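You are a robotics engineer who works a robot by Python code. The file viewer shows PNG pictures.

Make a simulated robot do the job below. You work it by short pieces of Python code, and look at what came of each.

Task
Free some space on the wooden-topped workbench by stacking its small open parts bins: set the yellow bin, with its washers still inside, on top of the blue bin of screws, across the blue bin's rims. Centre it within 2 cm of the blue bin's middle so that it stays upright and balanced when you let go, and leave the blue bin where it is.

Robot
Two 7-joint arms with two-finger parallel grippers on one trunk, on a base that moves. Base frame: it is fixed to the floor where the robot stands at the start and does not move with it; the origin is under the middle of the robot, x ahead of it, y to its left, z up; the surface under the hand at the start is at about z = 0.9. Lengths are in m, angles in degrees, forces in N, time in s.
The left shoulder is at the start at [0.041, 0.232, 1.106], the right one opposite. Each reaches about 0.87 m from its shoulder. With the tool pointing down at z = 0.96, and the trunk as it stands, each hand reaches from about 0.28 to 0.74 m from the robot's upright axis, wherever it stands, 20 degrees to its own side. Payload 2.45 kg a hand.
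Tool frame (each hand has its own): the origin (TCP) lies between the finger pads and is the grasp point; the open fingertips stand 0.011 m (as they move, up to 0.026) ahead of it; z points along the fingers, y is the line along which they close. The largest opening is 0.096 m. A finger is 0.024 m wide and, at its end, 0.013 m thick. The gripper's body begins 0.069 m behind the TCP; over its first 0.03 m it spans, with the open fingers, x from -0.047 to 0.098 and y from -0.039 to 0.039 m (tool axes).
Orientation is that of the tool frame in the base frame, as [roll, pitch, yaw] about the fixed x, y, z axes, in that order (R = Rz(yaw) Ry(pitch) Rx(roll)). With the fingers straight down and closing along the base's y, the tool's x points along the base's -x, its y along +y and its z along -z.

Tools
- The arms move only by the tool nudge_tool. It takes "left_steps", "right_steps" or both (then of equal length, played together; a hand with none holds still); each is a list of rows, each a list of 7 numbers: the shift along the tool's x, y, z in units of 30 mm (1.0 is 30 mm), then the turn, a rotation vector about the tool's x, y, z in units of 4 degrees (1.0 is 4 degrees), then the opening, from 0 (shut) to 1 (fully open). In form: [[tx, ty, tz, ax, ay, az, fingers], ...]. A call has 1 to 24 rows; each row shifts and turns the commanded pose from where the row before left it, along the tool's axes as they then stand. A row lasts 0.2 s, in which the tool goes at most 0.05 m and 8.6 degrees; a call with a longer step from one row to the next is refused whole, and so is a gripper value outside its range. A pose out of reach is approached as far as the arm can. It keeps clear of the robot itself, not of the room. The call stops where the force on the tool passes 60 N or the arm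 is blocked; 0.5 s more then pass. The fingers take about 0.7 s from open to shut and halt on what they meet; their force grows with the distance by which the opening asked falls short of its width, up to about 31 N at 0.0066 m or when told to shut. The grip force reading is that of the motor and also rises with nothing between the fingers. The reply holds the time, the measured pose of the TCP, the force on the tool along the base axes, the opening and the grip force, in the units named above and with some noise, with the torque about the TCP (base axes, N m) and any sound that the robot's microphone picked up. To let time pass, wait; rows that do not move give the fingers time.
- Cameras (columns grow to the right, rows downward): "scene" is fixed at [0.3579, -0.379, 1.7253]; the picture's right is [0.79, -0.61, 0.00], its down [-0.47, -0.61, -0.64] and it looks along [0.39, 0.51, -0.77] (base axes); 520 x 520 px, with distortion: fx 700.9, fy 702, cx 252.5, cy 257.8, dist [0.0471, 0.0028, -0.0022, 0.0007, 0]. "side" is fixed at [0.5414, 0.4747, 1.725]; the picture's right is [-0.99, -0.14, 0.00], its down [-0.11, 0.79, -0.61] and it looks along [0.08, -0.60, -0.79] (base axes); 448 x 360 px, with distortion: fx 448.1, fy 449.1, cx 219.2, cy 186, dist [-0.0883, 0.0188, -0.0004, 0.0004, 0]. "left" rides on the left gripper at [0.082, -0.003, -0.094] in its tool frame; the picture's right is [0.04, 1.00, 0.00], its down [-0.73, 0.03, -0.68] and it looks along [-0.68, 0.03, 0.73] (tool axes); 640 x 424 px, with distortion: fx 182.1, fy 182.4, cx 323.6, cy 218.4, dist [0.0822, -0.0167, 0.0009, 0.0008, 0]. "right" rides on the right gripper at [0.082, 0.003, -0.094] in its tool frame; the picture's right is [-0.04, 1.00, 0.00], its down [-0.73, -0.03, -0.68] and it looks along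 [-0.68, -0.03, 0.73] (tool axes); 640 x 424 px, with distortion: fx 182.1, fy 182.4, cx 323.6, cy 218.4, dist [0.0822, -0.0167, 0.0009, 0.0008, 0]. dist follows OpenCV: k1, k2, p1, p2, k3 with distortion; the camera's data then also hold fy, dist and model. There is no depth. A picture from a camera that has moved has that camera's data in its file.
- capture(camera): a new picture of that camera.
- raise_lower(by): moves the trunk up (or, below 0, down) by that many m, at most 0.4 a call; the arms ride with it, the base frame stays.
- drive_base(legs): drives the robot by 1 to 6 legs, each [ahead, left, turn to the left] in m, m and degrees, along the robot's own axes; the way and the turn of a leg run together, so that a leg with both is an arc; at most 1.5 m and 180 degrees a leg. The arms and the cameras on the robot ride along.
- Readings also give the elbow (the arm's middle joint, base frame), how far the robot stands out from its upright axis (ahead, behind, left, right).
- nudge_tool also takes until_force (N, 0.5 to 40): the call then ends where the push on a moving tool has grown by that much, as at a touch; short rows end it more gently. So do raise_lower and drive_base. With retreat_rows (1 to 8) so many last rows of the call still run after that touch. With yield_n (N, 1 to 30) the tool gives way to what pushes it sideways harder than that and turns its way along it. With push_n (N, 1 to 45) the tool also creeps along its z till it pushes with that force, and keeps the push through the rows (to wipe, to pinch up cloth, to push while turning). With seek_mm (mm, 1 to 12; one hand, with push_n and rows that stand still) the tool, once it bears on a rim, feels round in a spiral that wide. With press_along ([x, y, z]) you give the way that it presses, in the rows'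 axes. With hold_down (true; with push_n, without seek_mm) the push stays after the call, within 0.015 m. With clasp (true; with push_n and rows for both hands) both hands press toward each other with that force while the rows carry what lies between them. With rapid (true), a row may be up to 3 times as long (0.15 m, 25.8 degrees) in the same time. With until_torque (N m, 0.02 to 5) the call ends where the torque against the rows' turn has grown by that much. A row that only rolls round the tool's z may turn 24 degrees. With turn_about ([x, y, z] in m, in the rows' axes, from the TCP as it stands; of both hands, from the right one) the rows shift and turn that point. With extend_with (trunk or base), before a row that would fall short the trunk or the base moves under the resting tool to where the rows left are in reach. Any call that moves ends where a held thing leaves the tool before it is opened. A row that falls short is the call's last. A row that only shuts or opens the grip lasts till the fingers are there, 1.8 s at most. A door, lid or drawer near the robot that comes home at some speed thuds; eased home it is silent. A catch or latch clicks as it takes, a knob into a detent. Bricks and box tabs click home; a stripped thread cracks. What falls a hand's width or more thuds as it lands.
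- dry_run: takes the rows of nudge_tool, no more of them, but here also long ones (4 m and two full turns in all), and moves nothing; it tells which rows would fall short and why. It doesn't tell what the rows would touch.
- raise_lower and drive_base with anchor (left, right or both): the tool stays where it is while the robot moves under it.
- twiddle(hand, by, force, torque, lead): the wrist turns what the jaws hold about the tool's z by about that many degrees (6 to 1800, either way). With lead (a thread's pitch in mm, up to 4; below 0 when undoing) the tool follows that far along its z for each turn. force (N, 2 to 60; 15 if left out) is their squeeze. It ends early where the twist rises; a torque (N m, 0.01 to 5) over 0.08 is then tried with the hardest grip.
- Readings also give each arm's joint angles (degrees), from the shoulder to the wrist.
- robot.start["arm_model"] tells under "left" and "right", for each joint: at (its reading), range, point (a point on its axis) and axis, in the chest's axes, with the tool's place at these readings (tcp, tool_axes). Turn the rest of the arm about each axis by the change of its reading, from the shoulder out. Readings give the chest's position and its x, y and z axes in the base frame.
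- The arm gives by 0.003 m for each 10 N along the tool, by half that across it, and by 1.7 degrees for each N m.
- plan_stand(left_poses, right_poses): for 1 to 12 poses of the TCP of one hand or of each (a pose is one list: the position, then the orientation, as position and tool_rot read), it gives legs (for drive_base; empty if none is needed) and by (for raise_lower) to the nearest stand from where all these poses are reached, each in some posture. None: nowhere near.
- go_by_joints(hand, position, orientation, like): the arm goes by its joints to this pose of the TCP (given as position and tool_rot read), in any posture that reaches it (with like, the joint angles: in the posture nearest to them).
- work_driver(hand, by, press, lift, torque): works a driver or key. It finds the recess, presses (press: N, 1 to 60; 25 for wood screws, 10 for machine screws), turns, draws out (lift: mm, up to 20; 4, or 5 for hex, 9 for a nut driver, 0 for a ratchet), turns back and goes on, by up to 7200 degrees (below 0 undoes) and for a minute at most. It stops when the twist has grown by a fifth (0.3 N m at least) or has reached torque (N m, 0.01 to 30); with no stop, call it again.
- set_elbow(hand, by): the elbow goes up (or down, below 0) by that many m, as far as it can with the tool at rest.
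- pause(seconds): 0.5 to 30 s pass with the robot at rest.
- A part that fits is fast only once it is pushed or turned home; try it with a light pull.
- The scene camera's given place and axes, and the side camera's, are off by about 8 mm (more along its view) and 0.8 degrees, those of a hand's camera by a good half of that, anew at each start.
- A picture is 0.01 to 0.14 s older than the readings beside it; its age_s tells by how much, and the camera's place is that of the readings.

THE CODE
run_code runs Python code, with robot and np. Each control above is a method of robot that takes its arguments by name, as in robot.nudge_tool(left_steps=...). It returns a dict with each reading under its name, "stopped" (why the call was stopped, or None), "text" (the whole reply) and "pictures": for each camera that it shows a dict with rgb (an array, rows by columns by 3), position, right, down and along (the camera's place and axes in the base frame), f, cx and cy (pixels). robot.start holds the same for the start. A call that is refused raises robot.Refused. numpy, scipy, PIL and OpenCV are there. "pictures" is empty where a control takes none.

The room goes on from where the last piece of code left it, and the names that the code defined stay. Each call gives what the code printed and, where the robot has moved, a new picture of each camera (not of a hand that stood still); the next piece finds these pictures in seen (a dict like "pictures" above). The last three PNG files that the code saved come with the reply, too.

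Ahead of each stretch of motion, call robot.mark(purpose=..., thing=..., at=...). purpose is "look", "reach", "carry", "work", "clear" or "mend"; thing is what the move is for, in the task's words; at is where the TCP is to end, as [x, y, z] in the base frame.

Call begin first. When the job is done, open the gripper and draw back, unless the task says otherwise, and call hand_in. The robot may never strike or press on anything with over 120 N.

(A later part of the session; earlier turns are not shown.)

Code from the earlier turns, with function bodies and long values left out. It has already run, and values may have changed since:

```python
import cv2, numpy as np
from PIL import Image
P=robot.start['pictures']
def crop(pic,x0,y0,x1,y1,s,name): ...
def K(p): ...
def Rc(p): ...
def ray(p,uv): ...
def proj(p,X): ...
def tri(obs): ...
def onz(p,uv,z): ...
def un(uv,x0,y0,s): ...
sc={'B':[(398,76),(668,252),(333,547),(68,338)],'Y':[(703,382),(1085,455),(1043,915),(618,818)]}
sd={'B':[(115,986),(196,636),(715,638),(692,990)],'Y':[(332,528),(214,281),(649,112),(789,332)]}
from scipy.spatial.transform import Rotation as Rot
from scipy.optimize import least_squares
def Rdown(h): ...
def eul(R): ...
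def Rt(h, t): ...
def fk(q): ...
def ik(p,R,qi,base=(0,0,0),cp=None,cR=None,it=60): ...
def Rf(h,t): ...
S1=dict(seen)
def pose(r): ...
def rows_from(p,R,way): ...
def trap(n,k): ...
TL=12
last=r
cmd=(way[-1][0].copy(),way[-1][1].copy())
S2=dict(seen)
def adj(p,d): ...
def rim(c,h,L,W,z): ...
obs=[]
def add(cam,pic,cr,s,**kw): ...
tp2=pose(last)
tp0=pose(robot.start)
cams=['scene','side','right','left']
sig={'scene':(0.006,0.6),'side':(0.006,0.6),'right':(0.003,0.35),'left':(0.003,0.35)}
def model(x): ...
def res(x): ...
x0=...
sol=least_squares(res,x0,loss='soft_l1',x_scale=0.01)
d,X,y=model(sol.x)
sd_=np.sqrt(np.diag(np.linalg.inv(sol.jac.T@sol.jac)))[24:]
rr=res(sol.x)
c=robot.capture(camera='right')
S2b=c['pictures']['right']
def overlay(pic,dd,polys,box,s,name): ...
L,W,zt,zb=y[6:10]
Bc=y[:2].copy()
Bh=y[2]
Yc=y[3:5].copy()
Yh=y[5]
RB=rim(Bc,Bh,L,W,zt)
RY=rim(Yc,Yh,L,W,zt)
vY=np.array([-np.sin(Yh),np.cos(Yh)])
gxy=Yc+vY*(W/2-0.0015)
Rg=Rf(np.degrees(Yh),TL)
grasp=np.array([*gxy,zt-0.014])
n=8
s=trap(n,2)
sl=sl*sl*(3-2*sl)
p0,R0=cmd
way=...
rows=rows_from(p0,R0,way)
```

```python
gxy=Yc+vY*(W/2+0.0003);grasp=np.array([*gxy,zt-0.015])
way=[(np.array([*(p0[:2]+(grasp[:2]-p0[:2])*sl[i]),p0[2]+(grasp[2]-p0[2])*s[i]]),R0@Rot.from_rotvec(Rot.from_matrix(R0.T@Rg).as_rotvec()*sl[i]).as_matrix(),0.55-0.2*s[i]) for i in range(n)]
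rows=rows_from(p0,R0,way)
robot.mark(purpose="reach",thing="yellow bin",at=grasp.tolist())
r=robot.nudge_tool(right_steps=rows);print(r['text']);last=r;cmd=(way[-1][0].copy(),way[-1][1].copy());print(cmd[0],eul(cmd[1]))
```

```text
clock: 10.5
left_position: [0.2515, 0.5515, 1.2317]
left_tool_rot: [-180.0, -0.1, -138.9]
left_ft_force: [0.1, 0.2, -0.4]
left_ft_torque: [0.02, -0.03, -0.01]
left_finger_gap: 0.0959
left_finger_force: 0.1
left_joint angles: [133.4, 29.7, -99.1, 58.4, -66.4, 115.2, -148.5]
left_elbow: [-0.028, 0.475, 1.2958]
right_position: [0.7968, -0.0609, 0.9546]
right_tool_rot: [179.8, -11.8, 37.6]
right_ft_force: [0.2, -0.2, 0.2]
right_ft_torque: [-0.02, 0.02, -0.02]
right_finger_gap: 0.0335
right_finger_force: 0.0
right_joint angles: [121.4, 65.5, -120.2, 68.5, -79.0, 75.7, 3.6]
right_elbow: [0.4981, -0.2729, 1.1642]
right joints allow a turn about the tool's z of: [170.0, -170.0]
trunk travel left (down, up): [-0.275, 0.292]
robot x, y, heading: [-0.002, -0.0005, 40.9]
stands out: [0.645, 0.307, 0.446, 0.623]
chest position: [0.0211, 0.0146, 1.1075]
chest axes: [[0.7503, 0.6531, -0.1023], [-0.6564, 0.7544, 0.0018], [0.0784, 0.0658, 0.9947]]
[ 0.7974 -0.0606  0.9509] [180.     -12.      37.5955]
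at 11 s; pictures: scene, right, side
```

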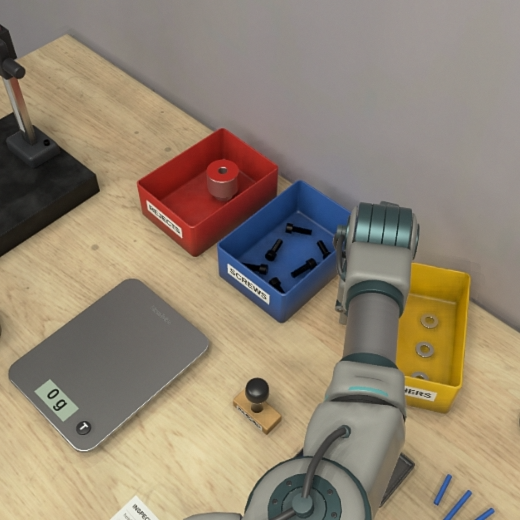

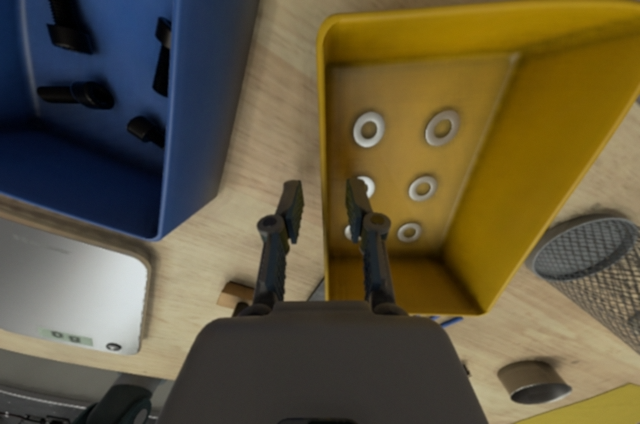

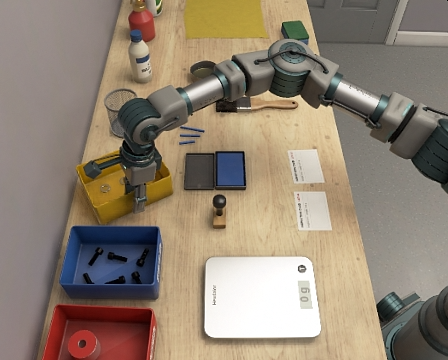

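```python
S3=dict(seen);tp3=pose(last)
overlay(S3['right'],d['right'],[(RB,(255,255,0)),(RY,(255,0,0))],(100,0,640,340),3,'a.png')
crop(S3['side'],60,110,190,240,8,'c.png')
```

```text
at 11 s; pictures: a.png, c.png
```

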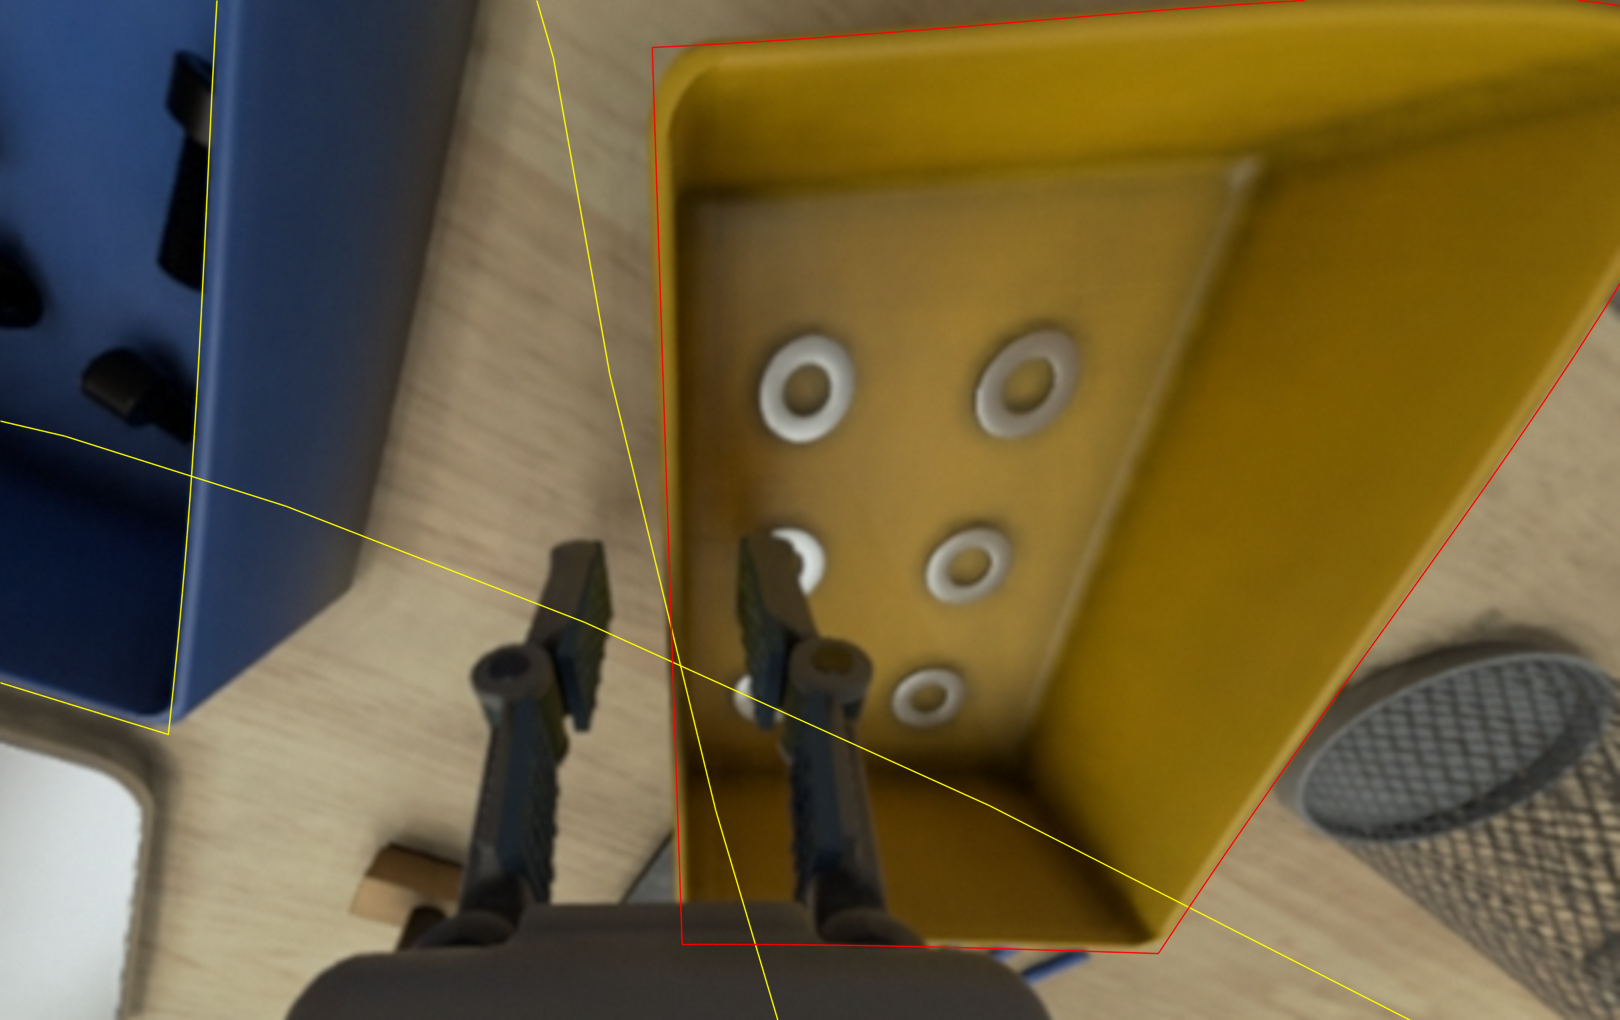

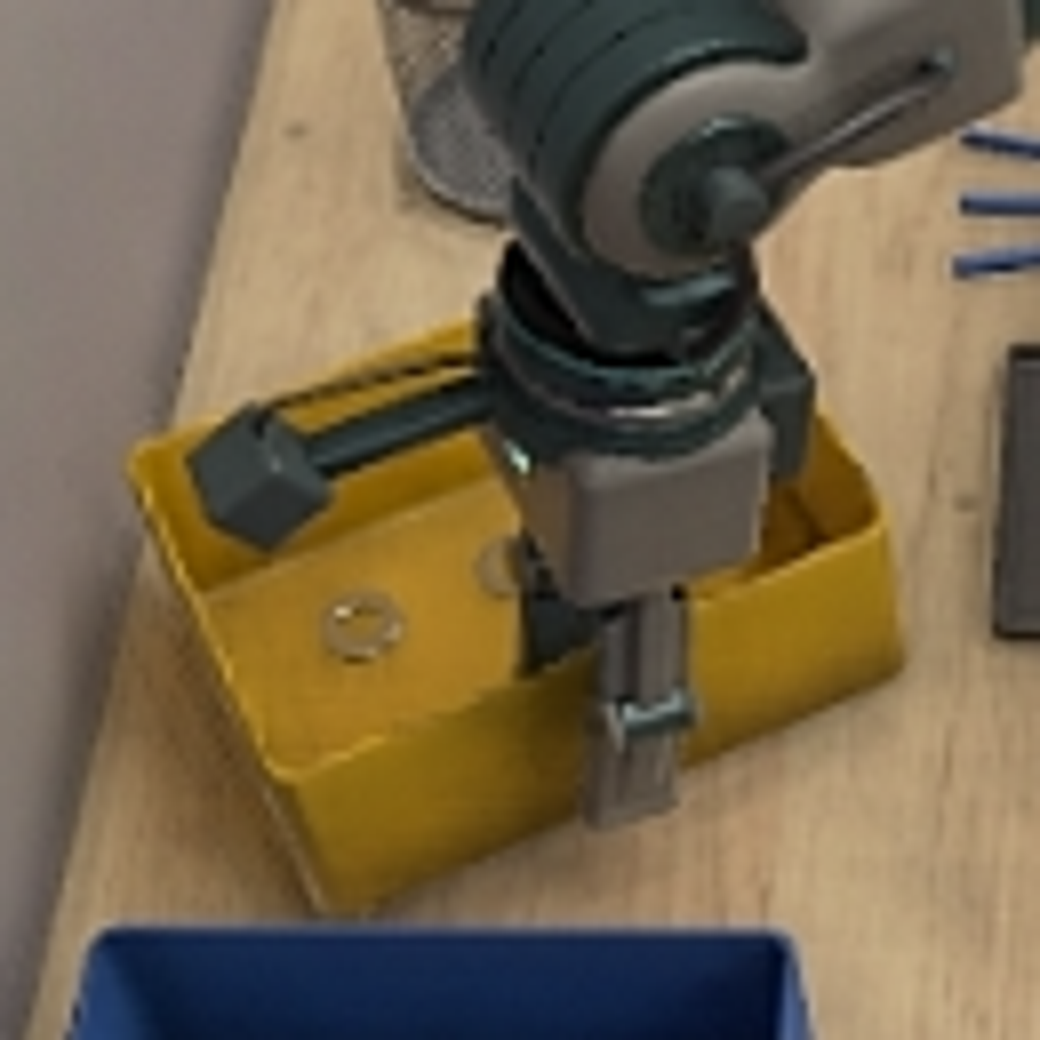

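```python
robot.mark(purpose="reach",thing="yellow bin",at=list(map(float,tp3[0])))
r=robot.nudge_tool(right_steps=[[0,0,0,0,0,0,0]]);print(r['text']);last=r
```

```text
clock: 11.3
left_position: [0.2514, 0.5515, 1.2317]
left_tool_rot: [-180.0, -0.1, -138.9]
left_ft_force: [0.1, -1.0, 0.2]
left_mean force: [-0.23, -0.1, -0.11]
left_ft_torque: [-0.02, 0.0, -0.05]
left_finger_gap: 0.0959
left_finger_force: 0.2
left_joint angles: [133.4, 29.7, -99.1, 58.4, -66.4, 115.2, -148.5]
left_elbow: [-0.028, 0.475, 1.2958]
right_position: [0.7974, -0.0606, 0.9551]
right_tool_rot: [179.9, -11.7, 37.6]
right_ft_force: [0.3, -0.9, 0.5]
right_mean force: [-0.21, -0.04, 0.14]
right_ft_torque: [0.07, -0.04, -0.04]
right_finger_gap: 0.0031
right_finger_force: 28.3
right_joint angles: [121.4, 65.4, -120.2, 68.3, -78.9, 75.9, 3.5]
right_elbow: [0.4945, -0.2752, 1.1665]
right joints allow a turn about the tool's z of: [170.0, -170.0]
trunk travel left (down, up): [-0.275, 0.292]
robot x, y, heading: [-0.002, -0.0005, 40.9]
stands out: [0.645, 0.307, 0.446, 0.623]
chest position: [0.021, 0.0145, 1.1075]
chest axes: [[0.7503, 0.6531, -0.1022], [-0.6564, 0.7544, 0.0017], [0.0783, 0.0658, 0.9948]]
at 11 s; pictures: scene, right, side
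```

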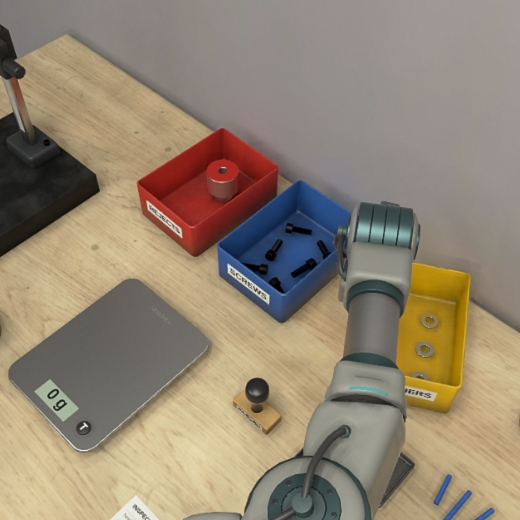

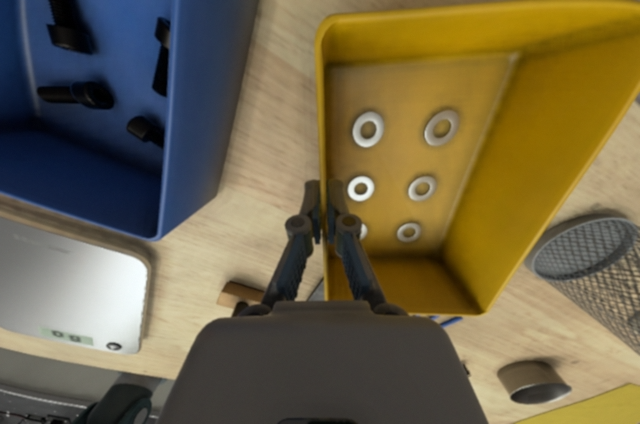

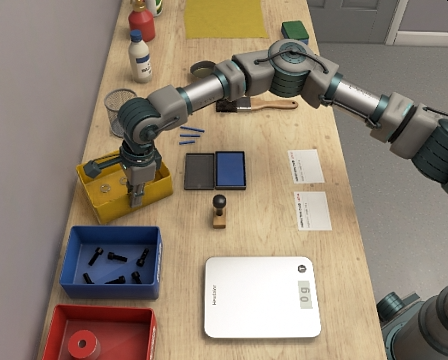

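```python
S4=dict(seen);tp4=pose(last)
p0=tp4[0].copy();R0=cmd[1]
nrm=np.array([np.cos(Bh),np.sin(Bh),0])
n=8;s=trap(n,3)
way=[(p0+np.array([0,0,0.10])*s[i]-nrm*0.012*s[i]**2,R0,0) for i in range(n)]
rows=rows_from(p0,R0,way)
robot.mark(purpose="carry",thing="yellow bin",at=way[-1][0].tolist())
r=robot.nudge_tool(right_steps=rows);print(r['text']);last=r;cmd=(way[-1][0].copy(),way[-1][1].copy());print(cmd[0],eul(cmd[1]))
```

```text
clock: 13.4
left_position: [0.2515, 0.5516, 1.2316]
left_tool_rot: [-180.0, -0.2, -138.9]
left_ft_force: [-0.5, -0.4, 0.3]
left_ft_torque: [-0.03, -0.05, -0.02]
left_finger_gap: 0.0959
left_finger_force: 0.1
left_joint angles: [133.2, 29.8, -99.2, 58.7, -66.4, 114.9, -148.4]
left_elbow: [-0.0275, 0.4789, 1.2977]
right_position: [0.7847, -0.0628, 1.0543]
right_tool_rot: [180.0, -12.0, 37.6]
right_ft_force: [1.1, 0.3, -0.2]
right_ft_torque: [0.01, 0.02, 0.02]
right_finger_gap: 0.0
right_finger_force: 24.7
right_joint angles: [131.0, 63.9, -117.9, 66.6, -78.9, 87.8, 3.4]
right_elbow: [0.4894, -0.272, 1.2002]
right joints allow a turn about the tool's z of: [170.0, -170.0]
trunk travel left (down, up): [-0.275, 0.292]
robot x, y, heading: [-0.002, -0.0005, 40.9]
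stands out: [0.634, 0.307, 0.447, 0.618]
chest position: [0.0194, 0.0143, 1.1095]
chest axes: [[0.7505, 0.6532, -0.1004], [-0.6564, 0.7544, 0.0017], [0.0769, 0.0646, 0.9949]]
[ 0.7855 -0.0624  1.0551] [180.     -12.      37.5955]
at 13 s; pictures: scene, right, side
```

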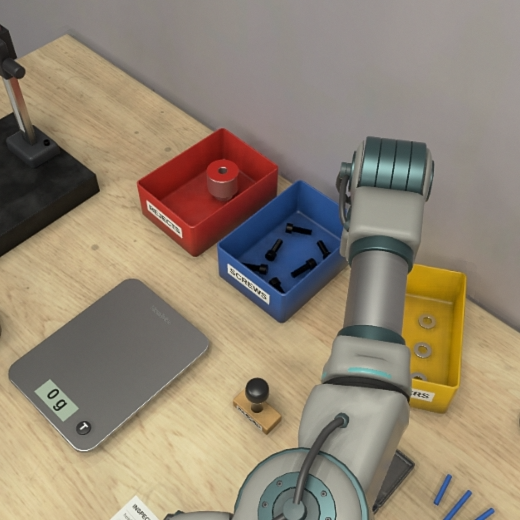

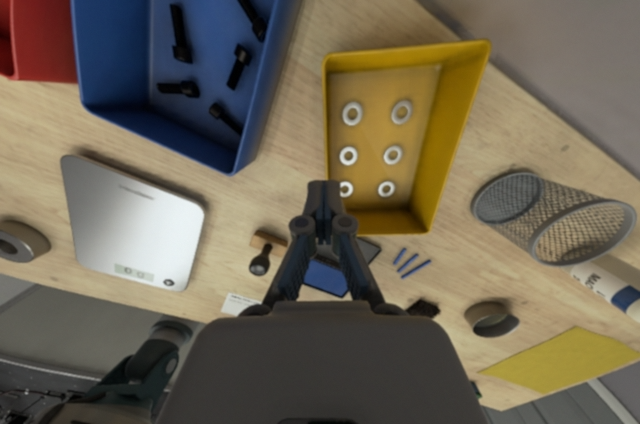

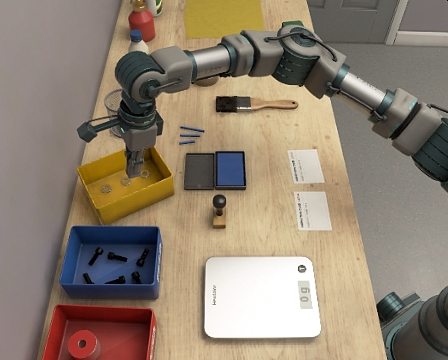

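```python
print(r['stopped'],[k for k in r if k not in robot.start])
S5=dict(seen);tp5=pose(last)
def cr(pic,x0,y0,x1,y1,s,gam=1):
    a=(255*(pic['rgb'][y0:y1,x0:x1]/255.)**gam).astype(np.uint8)
    return np.array(Image.fromarray(a).resize(((x1-x0)*s,(y1-y0)*s),Image.BICUBIC))
Image.fromarray(np.hstack([cr(S['right'],270,165,380,320,5,0.55) for S in (S3,S4,S5)])).save('a.png')
Image.fromarray(np.hstack([cr(S['side'],70,130,180,235,7,0.8) for S in (S4,S5)])).save('b.png')
overlay(S5['right'],d['right'],[(RB,(255,255,0)),(RY,(255,0,0))],(60,0,510,260),3,'c.png')
```

```text
None ["right joints allow a turn about the tool's z of"]
at 13 s; pictures: a.png, b.png, c.png
```

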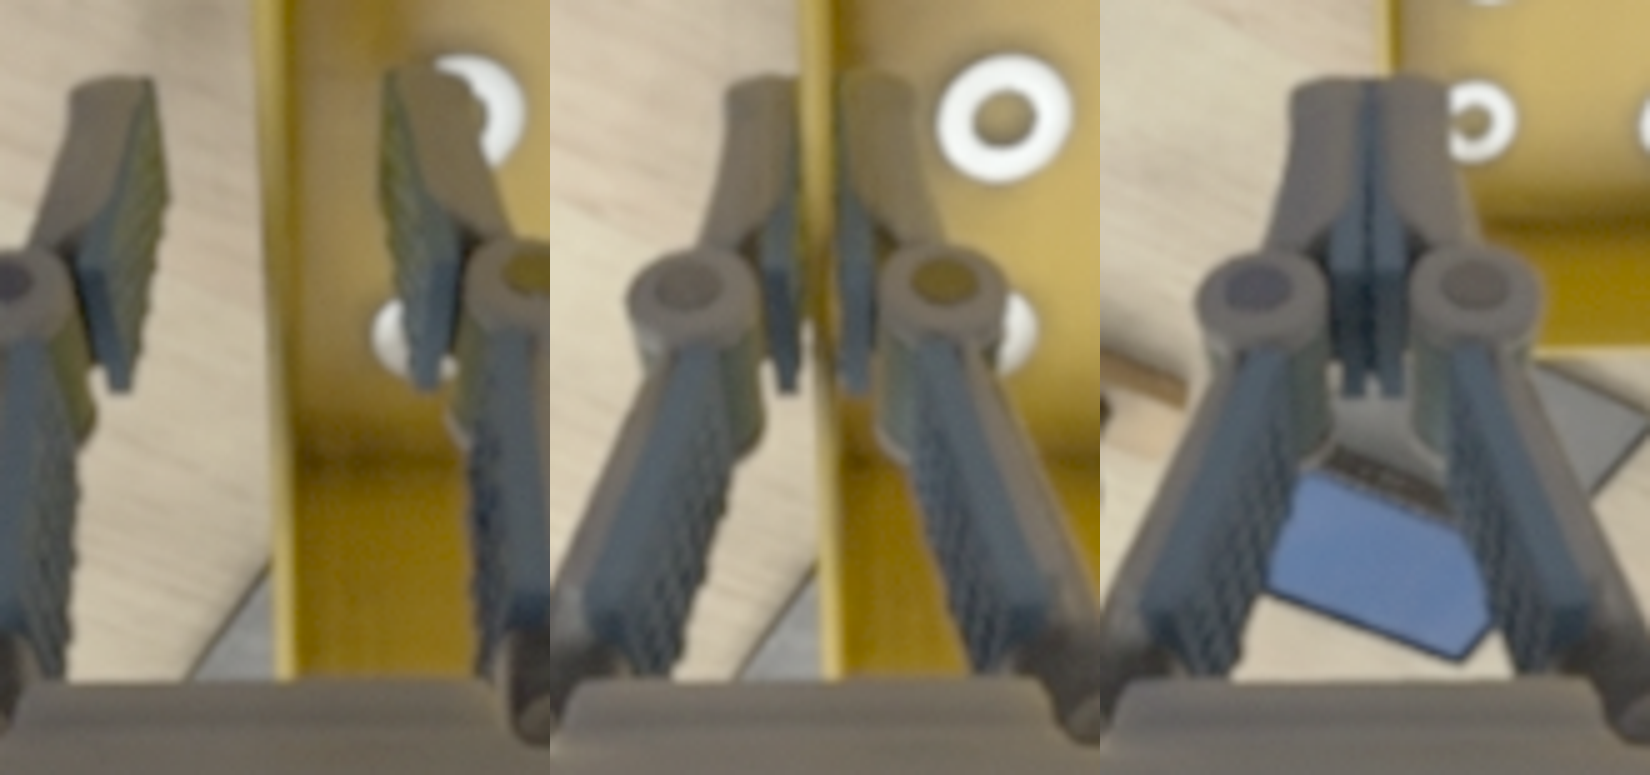

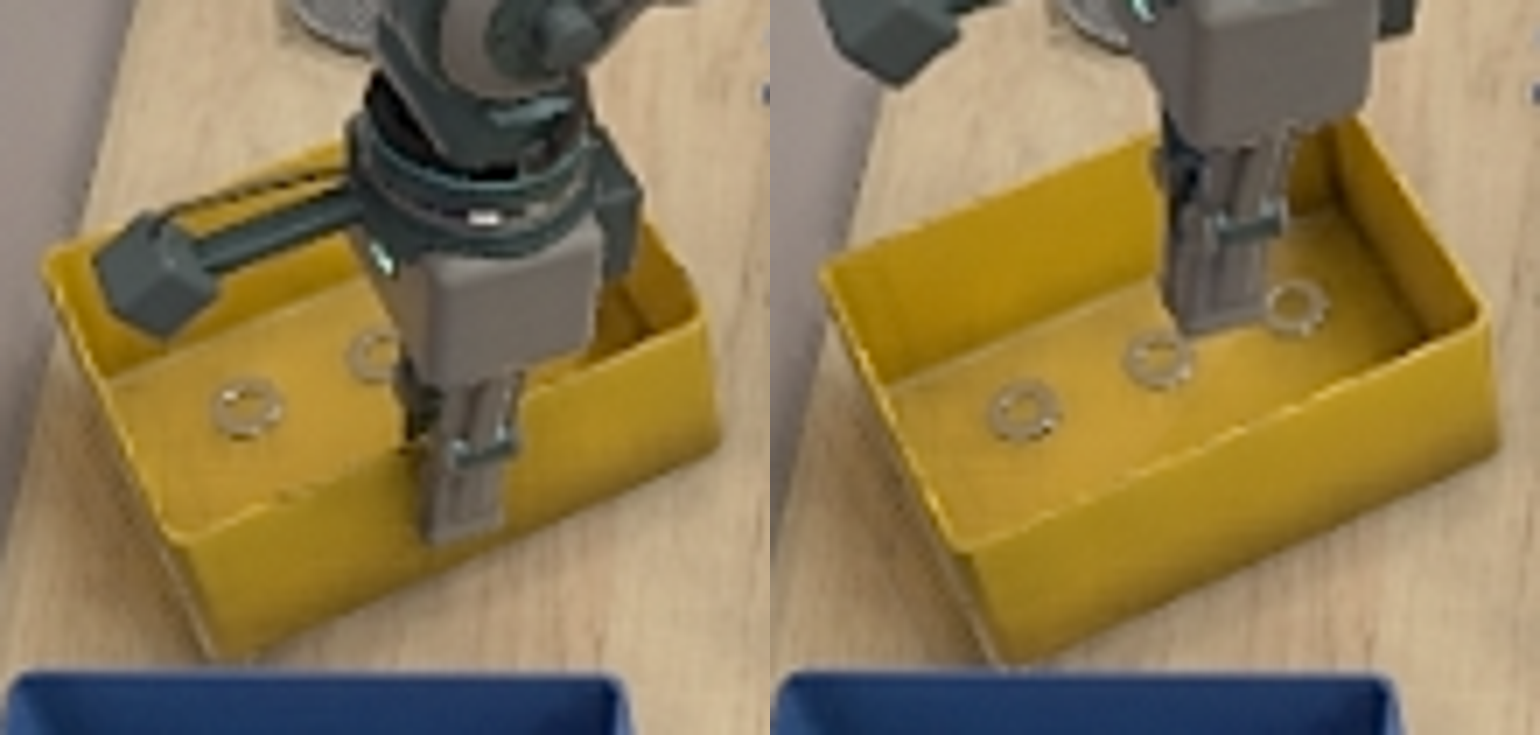

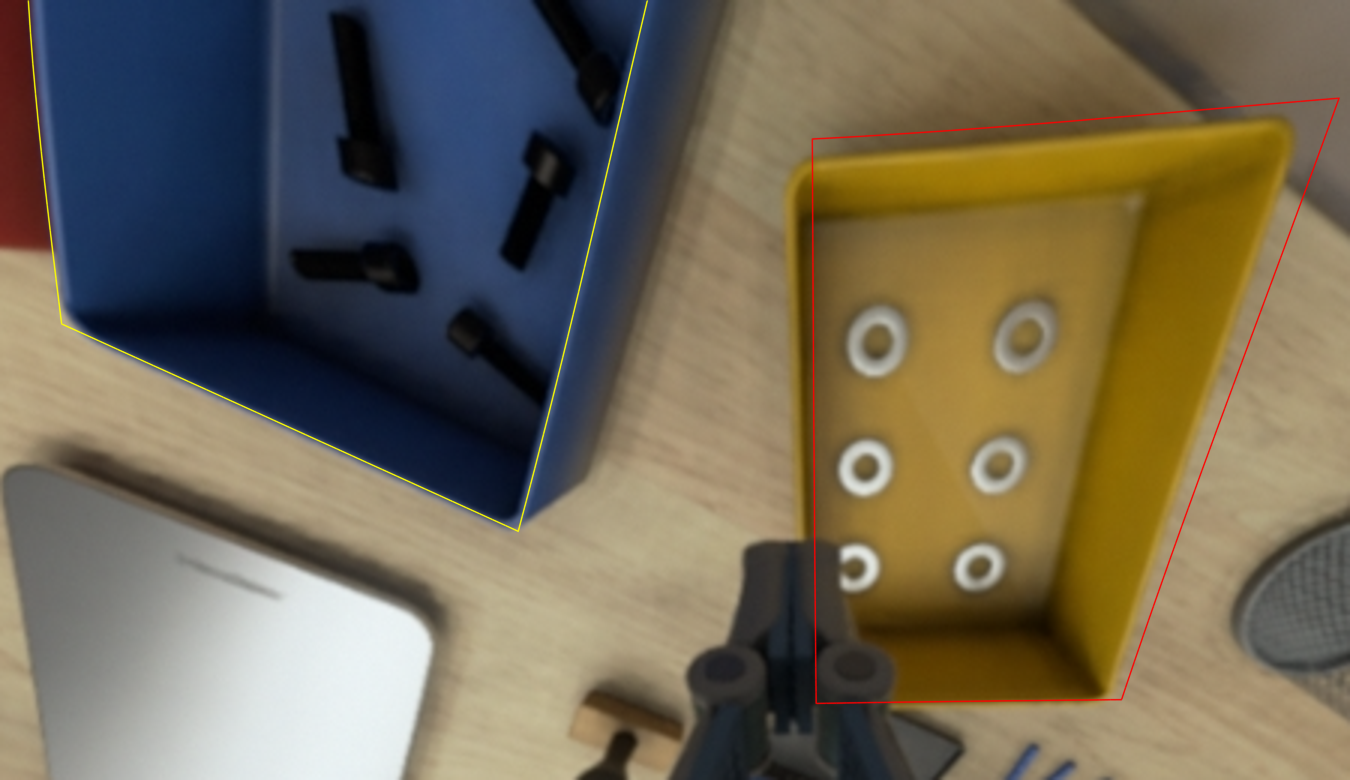

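```python
def tool_pt(pic,tp,uv,yy):
    o,dd=ray(adj(pic,d['right']),uv);o=tp[1].T@(o-tp[0]);dd=tp[1].T@dd;return o+dd*(yy-o[1])/dd[1]
for uv,yy in [((415,88),-.048),((462,213),-.048),((290,322),-.048),((357,447),-.048),((1122,73),.048),((1091,200),.048),((1260,302),.048),((1205,435),.048)]:
    print(tool_pt(P['right'],tp0,un(uv,170,175,5),yy))
# new pose from washers
new={'W0':(876,341),'W1':(1025,336),'W2':(865,467),'W3':(998,464),'W5':(979,567)}
A=np.array([X[k][:2] for k in new]);Bn=np.array([onz(adj(S5['right'],d['right']),un(uv,60,0,3),y[11])[:2] for uv in new.values()]);print(Bn-A)
def rigid2(A,Bn):
    a=A-A.mean(0);b=Bn-Bn.mean(0);th=np.arctan2((a[:,0]*b[:,1]-a[:,1]*b[:,0]).sum(),(a*b).sum())
    R2=np.array([[np.cos(th),-np.sin(th)],[np.sin(th),np.cos(th)]]);return th,R2,Bn.mean(0)-R2@A.mean(0)
th,R2,t2=rigid2(A,Bn);Yc2=R2@Yc+t2;Yh2=Yh+th;print(Yc2,np.degrees(Yh2))
RY2=rim(Yc2,Yh2,L,W,zt)
overlay(S5['right'],d['right'],[(RY2,(255,0,0))],(300,20,510,260),5,'c.png')
```

```text
[ 0.0116 -0.048   0.0106]
[-0.0118 -0.048   0.0112]
[ 0.0118 -0.048  -0.0315]
[-0.0092 -0.048  -0.0323]
[0.0101 0.048  0.0123]
[-0.0116  0.048   0.011 ]
[ 0.0135  0.048  -0.0325]
[-0.0067  0.048  -0.0337]
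[[-0.0079  0.0043]
 [-0.005   0.0025]
 [-0.0079  0.0049]
 [-0.0049  0.0025]
 [-0.0052  0.0022]]
[ 0.8304 -0.1083] 38.506030620959685
at 13 s; pictures: c.png
```

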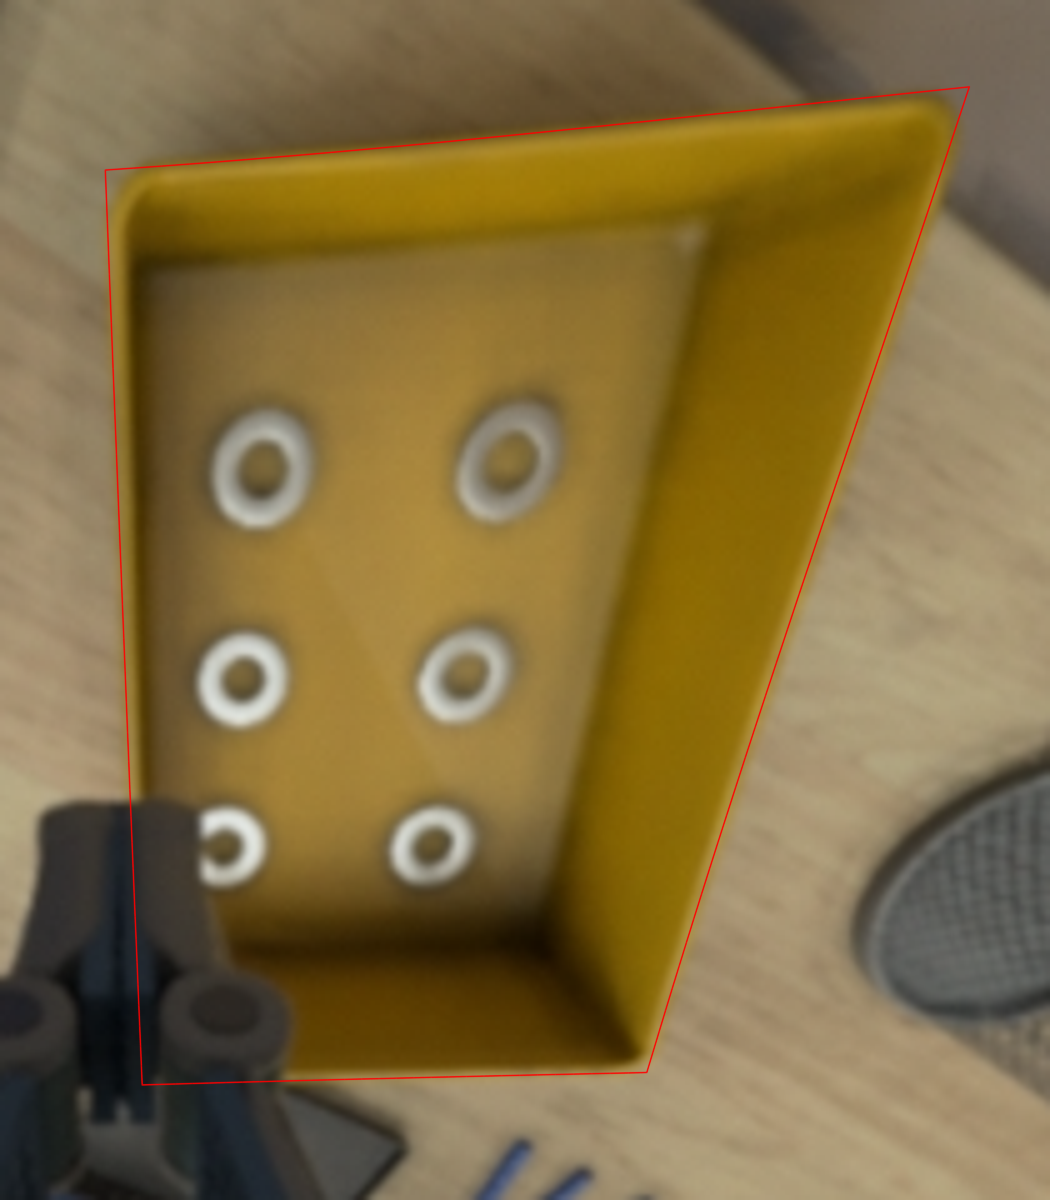

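```python
pic=adj(S5['right'],d['right'])
gp=lambda uv:onz(pic,un(uv,300,20,5),zt)[:2]
l0,l1=gp((122,230)),gp((147,790));f0,f1=gp((200,172)),gp((880,108));r0,r1=gp((935,170)),gp((655,1010));n0,n1=gp((300,1076)),gp((620,1068))
hs=[np.arctan2(*(l0-l1)[::-1]),np.arctan2(*(r0-r1)[::-1]),np.arctan2(*(f0-f1)[::-1])-np.pi/2];print(np.degrees(hs))
Yh2=float(np.mean(hs[:2]));u=np.array([np.cos(Yh2),np.sin(Yh2)]);v=np.array([-u[1],u[0]])
lv=(l0+l1)@v/2;rv=(r0+r1)@v/2;fu=(f0+f1)@u/2;nu=(n0+n1)@u/2;print(lv-rv,fu-nu)
gxy=u*(fu+nu)/2+v*(lv+0.0007);Yc2=u*(fu+nu)/2+v*(lv+rv)/2;print(gxy,Yc2,np.degrees(Yh2))
grasp=np.array([*gxy,zt-0.020]);Rg=Rf(np.degrees(Yh2),TL)
p0,R0=cmd
n=8;s=trap(n,2);sl=np.clip(s/0.55,0,1);sl=sl*sl*(3-2*sl)
way=[(np.array([*(p0[:2]+(grasp[:2]-p0[:2])*sl[i]),p0[2]+(grasp[2]-p0[2])*s[i]]),R0@Rot.from_rotvec(Rot.from_matrix(R0.T@Rg).as_rotvec()*sl[i]).as_matrix(),0.35) for i in range(n)]
rows=rows_from(p0,R0,way)
robot.mark(purpose="mend",thing="yellow bin",at=grasp.tolist())
r=robot.nudge_tool(right_steps=rows);print(r['text']);last=r;cmd=(way[-1][0].copy(),way[-1][1].copy());print(cmd[0],eul(cmd[1]))
```

```text
[39.4091 37.9661 38.3366]
0.12291510767521052 0.17598234018639608
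[ 0.7921 -0.0604] [ 0.831  -0.1089] 38.68755356381839
clock: 15.5
left_position: [0.2515, 0.5515, 1.2318]
left_tool_rot: [-180.0, -0.1, -138.9]
left_ft_force: [0.2, 0.7, -0.1]
left_ft_torque: [-0.01, 0.0, -0.02]
left_finger_gap: 0.0959
left_finger_force: 0.1
left_joint angles: [133.2, 29.8, -99.2, 58.7, -66.4, 114.9, -148.4]
left_elbow: [-0.0275, 0.4789, 1.2977]
right_position: [0.7917, -0.0608, 0.9451]
right_tool_rot: [-179.6, -12.2, 38.5]
right_ft_force: [0.9, -0.3, 0.1]
right_ft_torque: [0.05, 0.01, 0.0]
right_finger_gap: 0.034
right_finger_force: 0.0
right_joint angles: [119.3, 67.0, -118.2, 70.5, -80.1, 75.0, 3.6]
right_elbow: [0.4948, -0.279, 1.1596]
right joints allow a turn about the tool's z of: [170.0, -170.0]
trunk travel left (down, up): [-0.275, 0.292]
robot x, y, heading: [-0.002, -0.0005, 40.9]
stands out: [0.64, 0.307, 0.447, 0.625]
chest position: [0.0195, 0.0143, 1.1095]
chest axes: [[0.7505, 0.6532, -0.1004], [-0.6564, 0.7544, 0.0018], [0.0769, 0.0646, 0.9949]]
[ 0.7921 -0.0604  0.9459] [180.     -12.      38.6876]
at 15 s; pictures: scene, right, side
```

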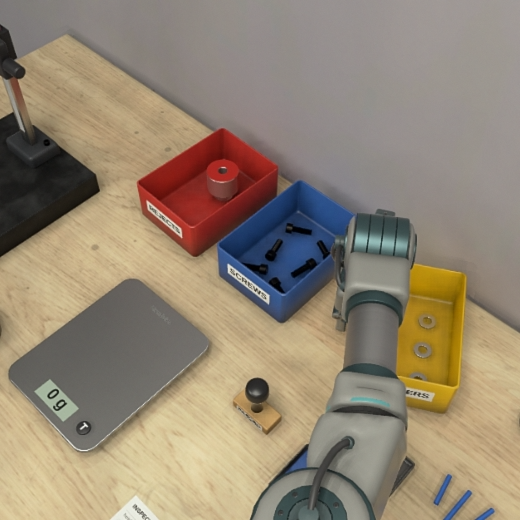

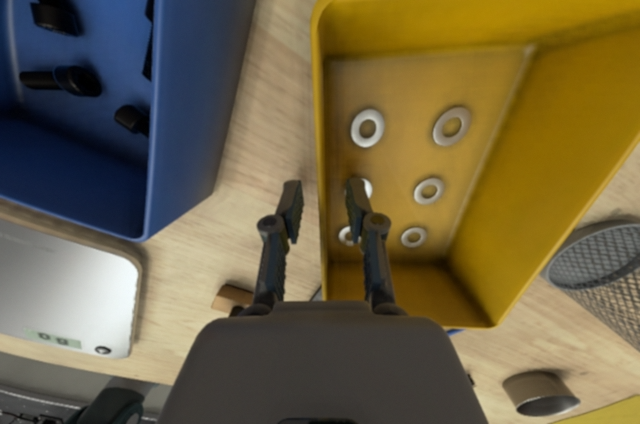

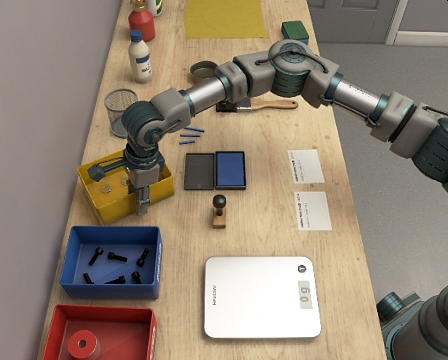

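```python
S6=dict(seen);tp6=pose(last)
robot.mark(purpose="mend",thing="yellow bin",at=(cmd[0]+[0,0,0.015]).tolist())
r=robot.nudge_tool(right_steps=[[0,0,0,0,0,0,0]])
def brief(r): print(r['stopped'],{k:v for k,v in r.items() if k.startswith('right_') and 'joint' not in k and 'elbow' not in k or k in('clock',) or 'sound' in k})
brief(r);S7=r['pictures'];tp7=pose(r)
p0,R0=cmd;n=5;s=trap(n,2)
way=[(p0+np.array([0,0,0.015])*s[i],R0,0) for i in range(n)]
rows=rows_from(p0,R0,way)+[[0,0,0,0,0,0,0]]*3
r=robot.nudge_tool(right_steps=rows);print(r['text']);last=r;cmd=(way[-1][0].copy(),way[-1][1].copy())
```

```text
None {'clock': 16.2, 'right_position': [0.7919, -0.0607, 0.9448], 'right_tool_rot': [-179.6, -12.2, 38.4], 'right_ft_force': [-0.3, -0.1, 0.0], 'right_mean force': [-0.27, 0.14, 0.13], 'right_ft_torque': [0.04, -0.02, -0.04], 'right_finger_gap': 0.0034, 'right_finger_force': 28.6}
clock: 17.9
left_position: [0.2517, 0.5515, 1.2317]
left_tool_rot: [-180.0, -0.2, -138.9]
left_ft_force: [-0.1, 0.8, -0.2]
left_mean force: [-0.23, -0.13, 0.12]
left_ft_torque: [0.02, -0.01, 0.0]
left_finger_gap: 0.0959
left_finger_force: 0.0
left_joint angles: [133.2, 29.9, -99.2, 58.8, -66.4, 114.9, -148.4]
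left_elbow: [-0.0289, 0.4736, 1.2962]
right_position: [0.7928, -0.0613, 0.9598]
right_tool_rot: [-179.7, -12.3, 38.3]
right_ft_force: [1.0, 0.7, -1.4]
right_mean force: [0.14, 0.09, -2.3]
right_ft_torque: [0.1, 0.08, 0.0]
right_finger_gap: 0.0034
right_finger_force: 27.7
right_joint angles: [120.5, 66.8, -117.4, 70.0, -80.1, 76.9, 3.4]
right_elbow: [0.4999, -0.2814, 1.1661]
right joints allow a turn about the tool's z of: [170.0, -170.0]
trunk travel left (down, up): [-0.275, 0.292]
robot x, y, heading: [-0.002, -0.0005, 40.9]
stands out: [0.64, 0.307, 0.446, 0.625]
chest position: [0.0199, 0.0142, 1.1095]
chest axes: [[0.7504, 0.6532, -0.1006], [-0.6564, 0.7544, 0.0021], [0.0773, 0.0645, 0.9949]]
at 18 s; pictures: scene, right, side
```

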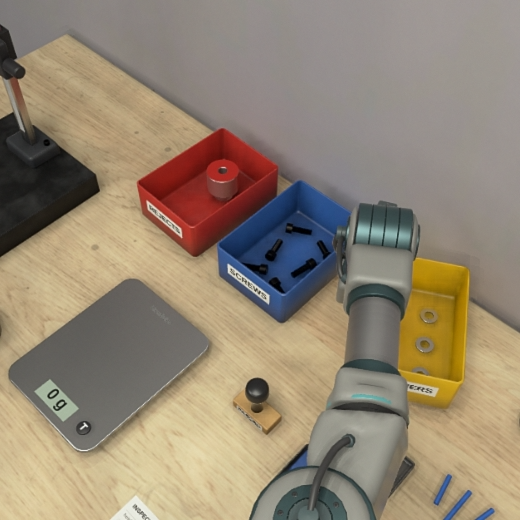

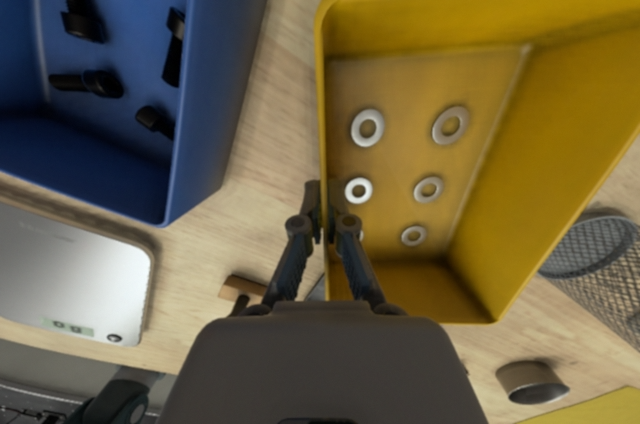

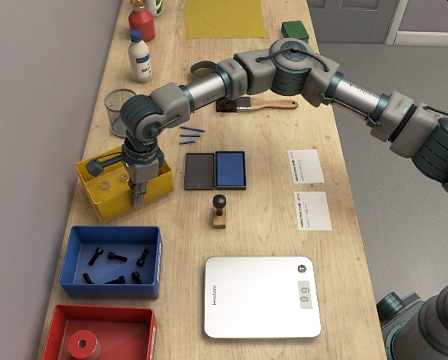

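```python
S8=dict(seen);tp8=pose(last)
Image.fromarray(np.hstack([cr(S['right'],300,0,640,340,2,0.7) for S in (S7,S8)])).save('a.png')
a=cv2.cvtColor(S7['right']['rgb'],cv2.COLOR_RGB2GRAY);b=cv2.cvtColor(S8['right']['rgb'],cv2.COLOR_RGB2GRAY)
ptsf=np.array([[367,127],[451,125],[358,190],[428,189],[413,236],[527,48],[498,320],[322,10]],np.float32)[:,None]
def track(A,B,pp):
    a=cv2.cvtColor(A['rgb'],cv2.COLOR_RGB2GRAY);b=cv2.cvtColor(B['rgb'],cv2.COLOR_RGB2GRAY)
    n,st,_=cv2.calcOpticalFlowPyrLK(a,b,pp,None,winSize=(31,31),maxLevel=1);return (n-pp)[:,0]
print(track(S7['right'],S8['right'],ptsf))
```

```text
Traceback (most recent call last):
  File "code25", line 3, in <module>
    Image.fromarray(np.hstack([cr(S['right'],300,0,640,340,2,0.7) for S in (S7,S8)])).save('a.png')
                                  ~^^^^^^^^^
KeyError: 'right'
at 18 s; pictures: none, as the robot has not moved
```

```python
ptsf=np.array([[367,127],[451,125],[428,189],[413,236],[527,48],[498,320],[322,10]],np.float32)[:,None]
def track(A,B,pp):
    a=cv2.cvtColor(A['rgb'],cv2.COLOR_RGB2GRAY);b=cv2.cvtColor(B['rgb'],cv2.COLOR_RGB2GRAY)
    n,st,_=cv2.calcOpticalFlowPyrLK(a,b,pp,None,winSize=(31,31),maxLevel=1);return (n-pp)[:,0]
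print(track(S6['right'],S8['right'],ptsf))
RY2=rim(Yc2,Yh2,L,W,zt)
# bin model in the tool frame, as gripped
binT=(RY2-tp6[0])@tp6[1]; binT[:,1]+=0.0015
print(binT)
overlay(S8['right'],d['right'],[(binT@tp8[1].T+tp8[0],(255,0,0))],(280,0,640,340),3,'a.png')
Image.fromarray(np.hstack([cr(S['right'],300,0,640,340,2,0.7) for S in (S6,S8)])).save('b.png')
```

```text
[[  0.1291  -0.0961]
 [ -1.3396  -0.6717]
 [ -0.4004  -1.2551]
 [-29.0046  -0.8658]
 [ -3.601   -0.3542]
 [  0.7769  -3.9998]
 [  4.198   -0.5697]]
[[ 0.0922 -0.0006 -0.0013]
 [ 0.0926  0.1272 -0.0021]
 [-0.0819  0.1275 -0.0399]
 [-0.0823 -0.0003 -0.0391]]
at 18 s; pictures: a.png, b.png
```

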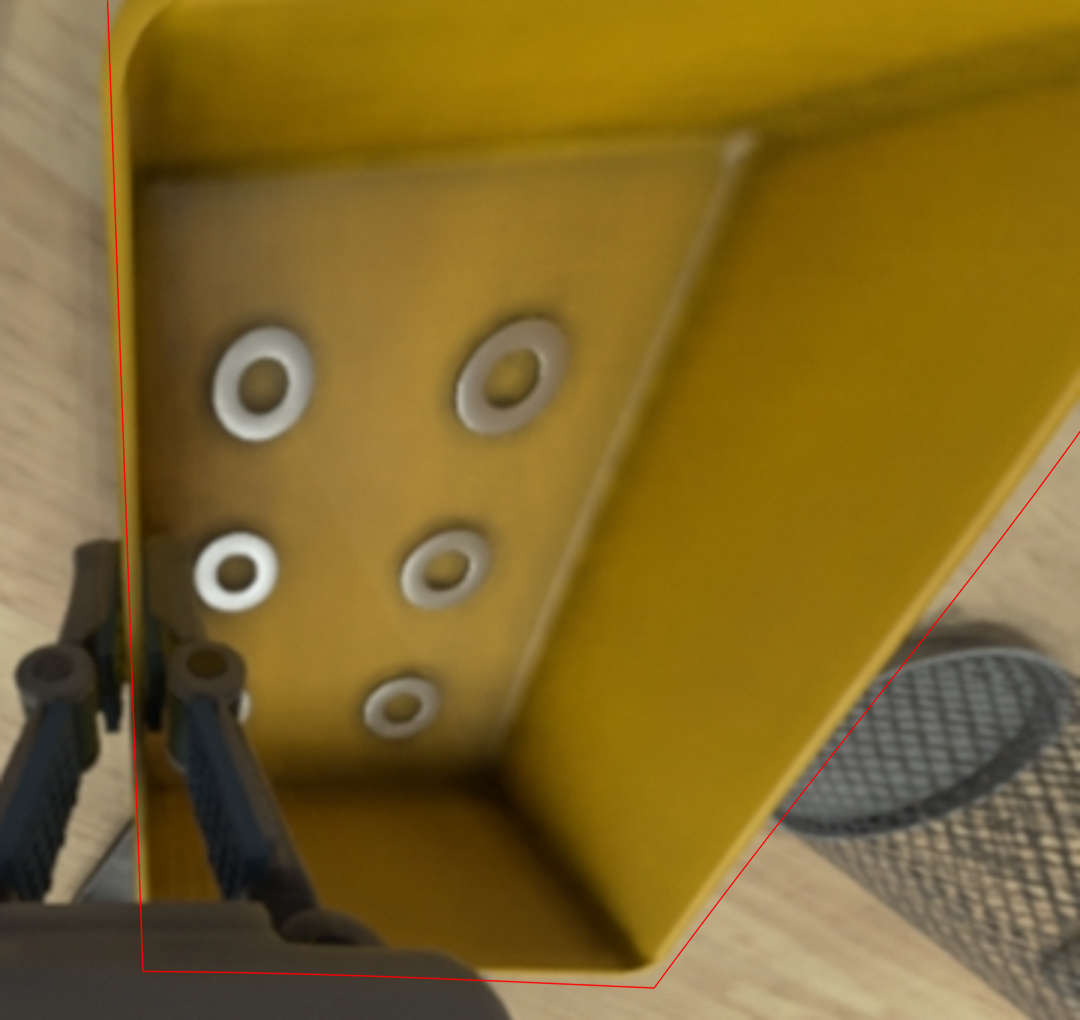

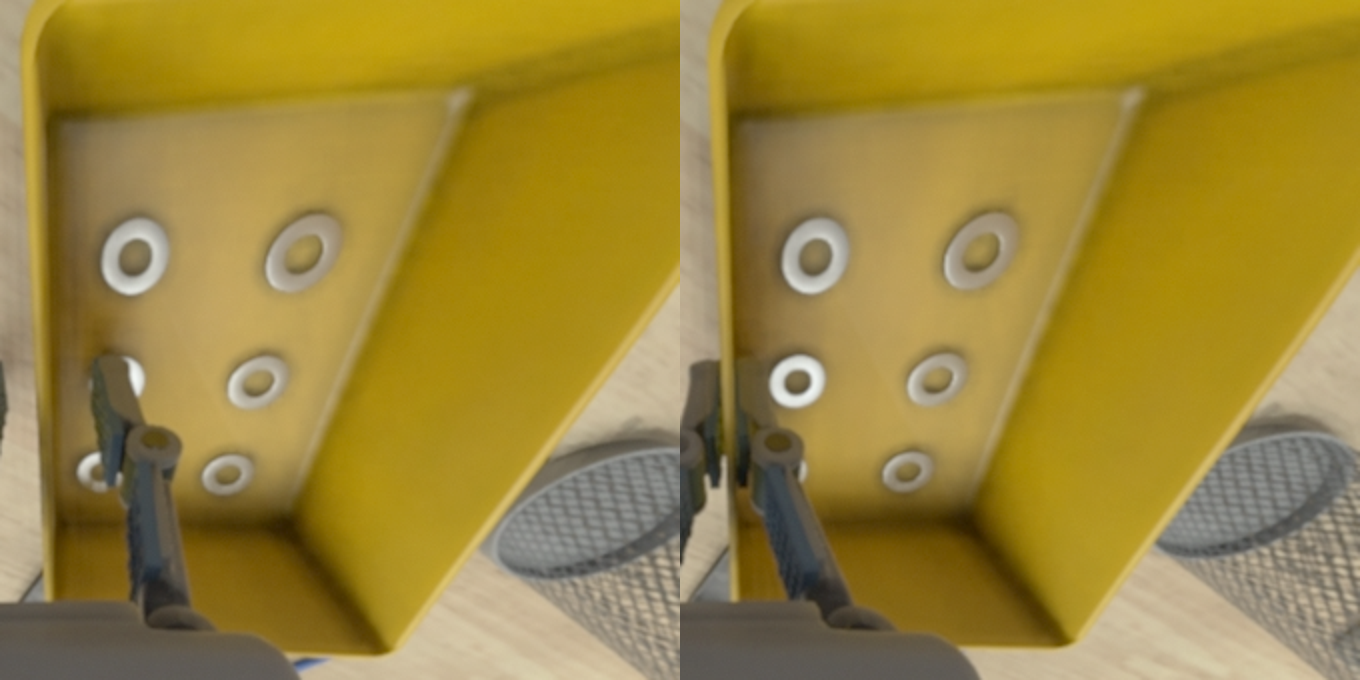

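```python
p0,R0=cmd;n=10;s=trap(n,3)
way=[(p0+np.array([0,0,0.078])*s[i],R0,0) for i in range(n)]
rows=rows_from(p0,R0,way)
robot.mark(purpose="carry",thing="yellow bin",at=way[-1][0].tolist())
r=robot.nudge_tool(right_steps=rows);brief(r);last=r;cmd=(way[-1][0].copy(),way[-1][1].copy());print(cmd[0])
c=robot.capture(camera='right')['pictures']['right'];print(track(S8['right'],c,ptsf))
```

```text
None {'clock': 20.3, 'right_position': [0.7906, -0.0607, 1.0363], 'right_tool_rot': [-179.8, -12.3, 38.4], 'right_ft_force': [-0.3, 0.4, -2.0], 'right_ft_torque': [0.09, 0.06, 0.0], 'right_finger_gap': 0.0034, 'right_finger_force': 28.8}
[ 0.7921 -0.0604  1.0389]
[[-0.0413 -0.1922]
 [ 0.1945 -0.3201]
 [ 0.0951 -0.1185]
 [-0.1152  0.2855]
 [ 1.2918  0.4436]
 [-0.8213 -0.2983]
 [-0.1179  1.7813]]
at 20 s; pictures: scene, right, side
```

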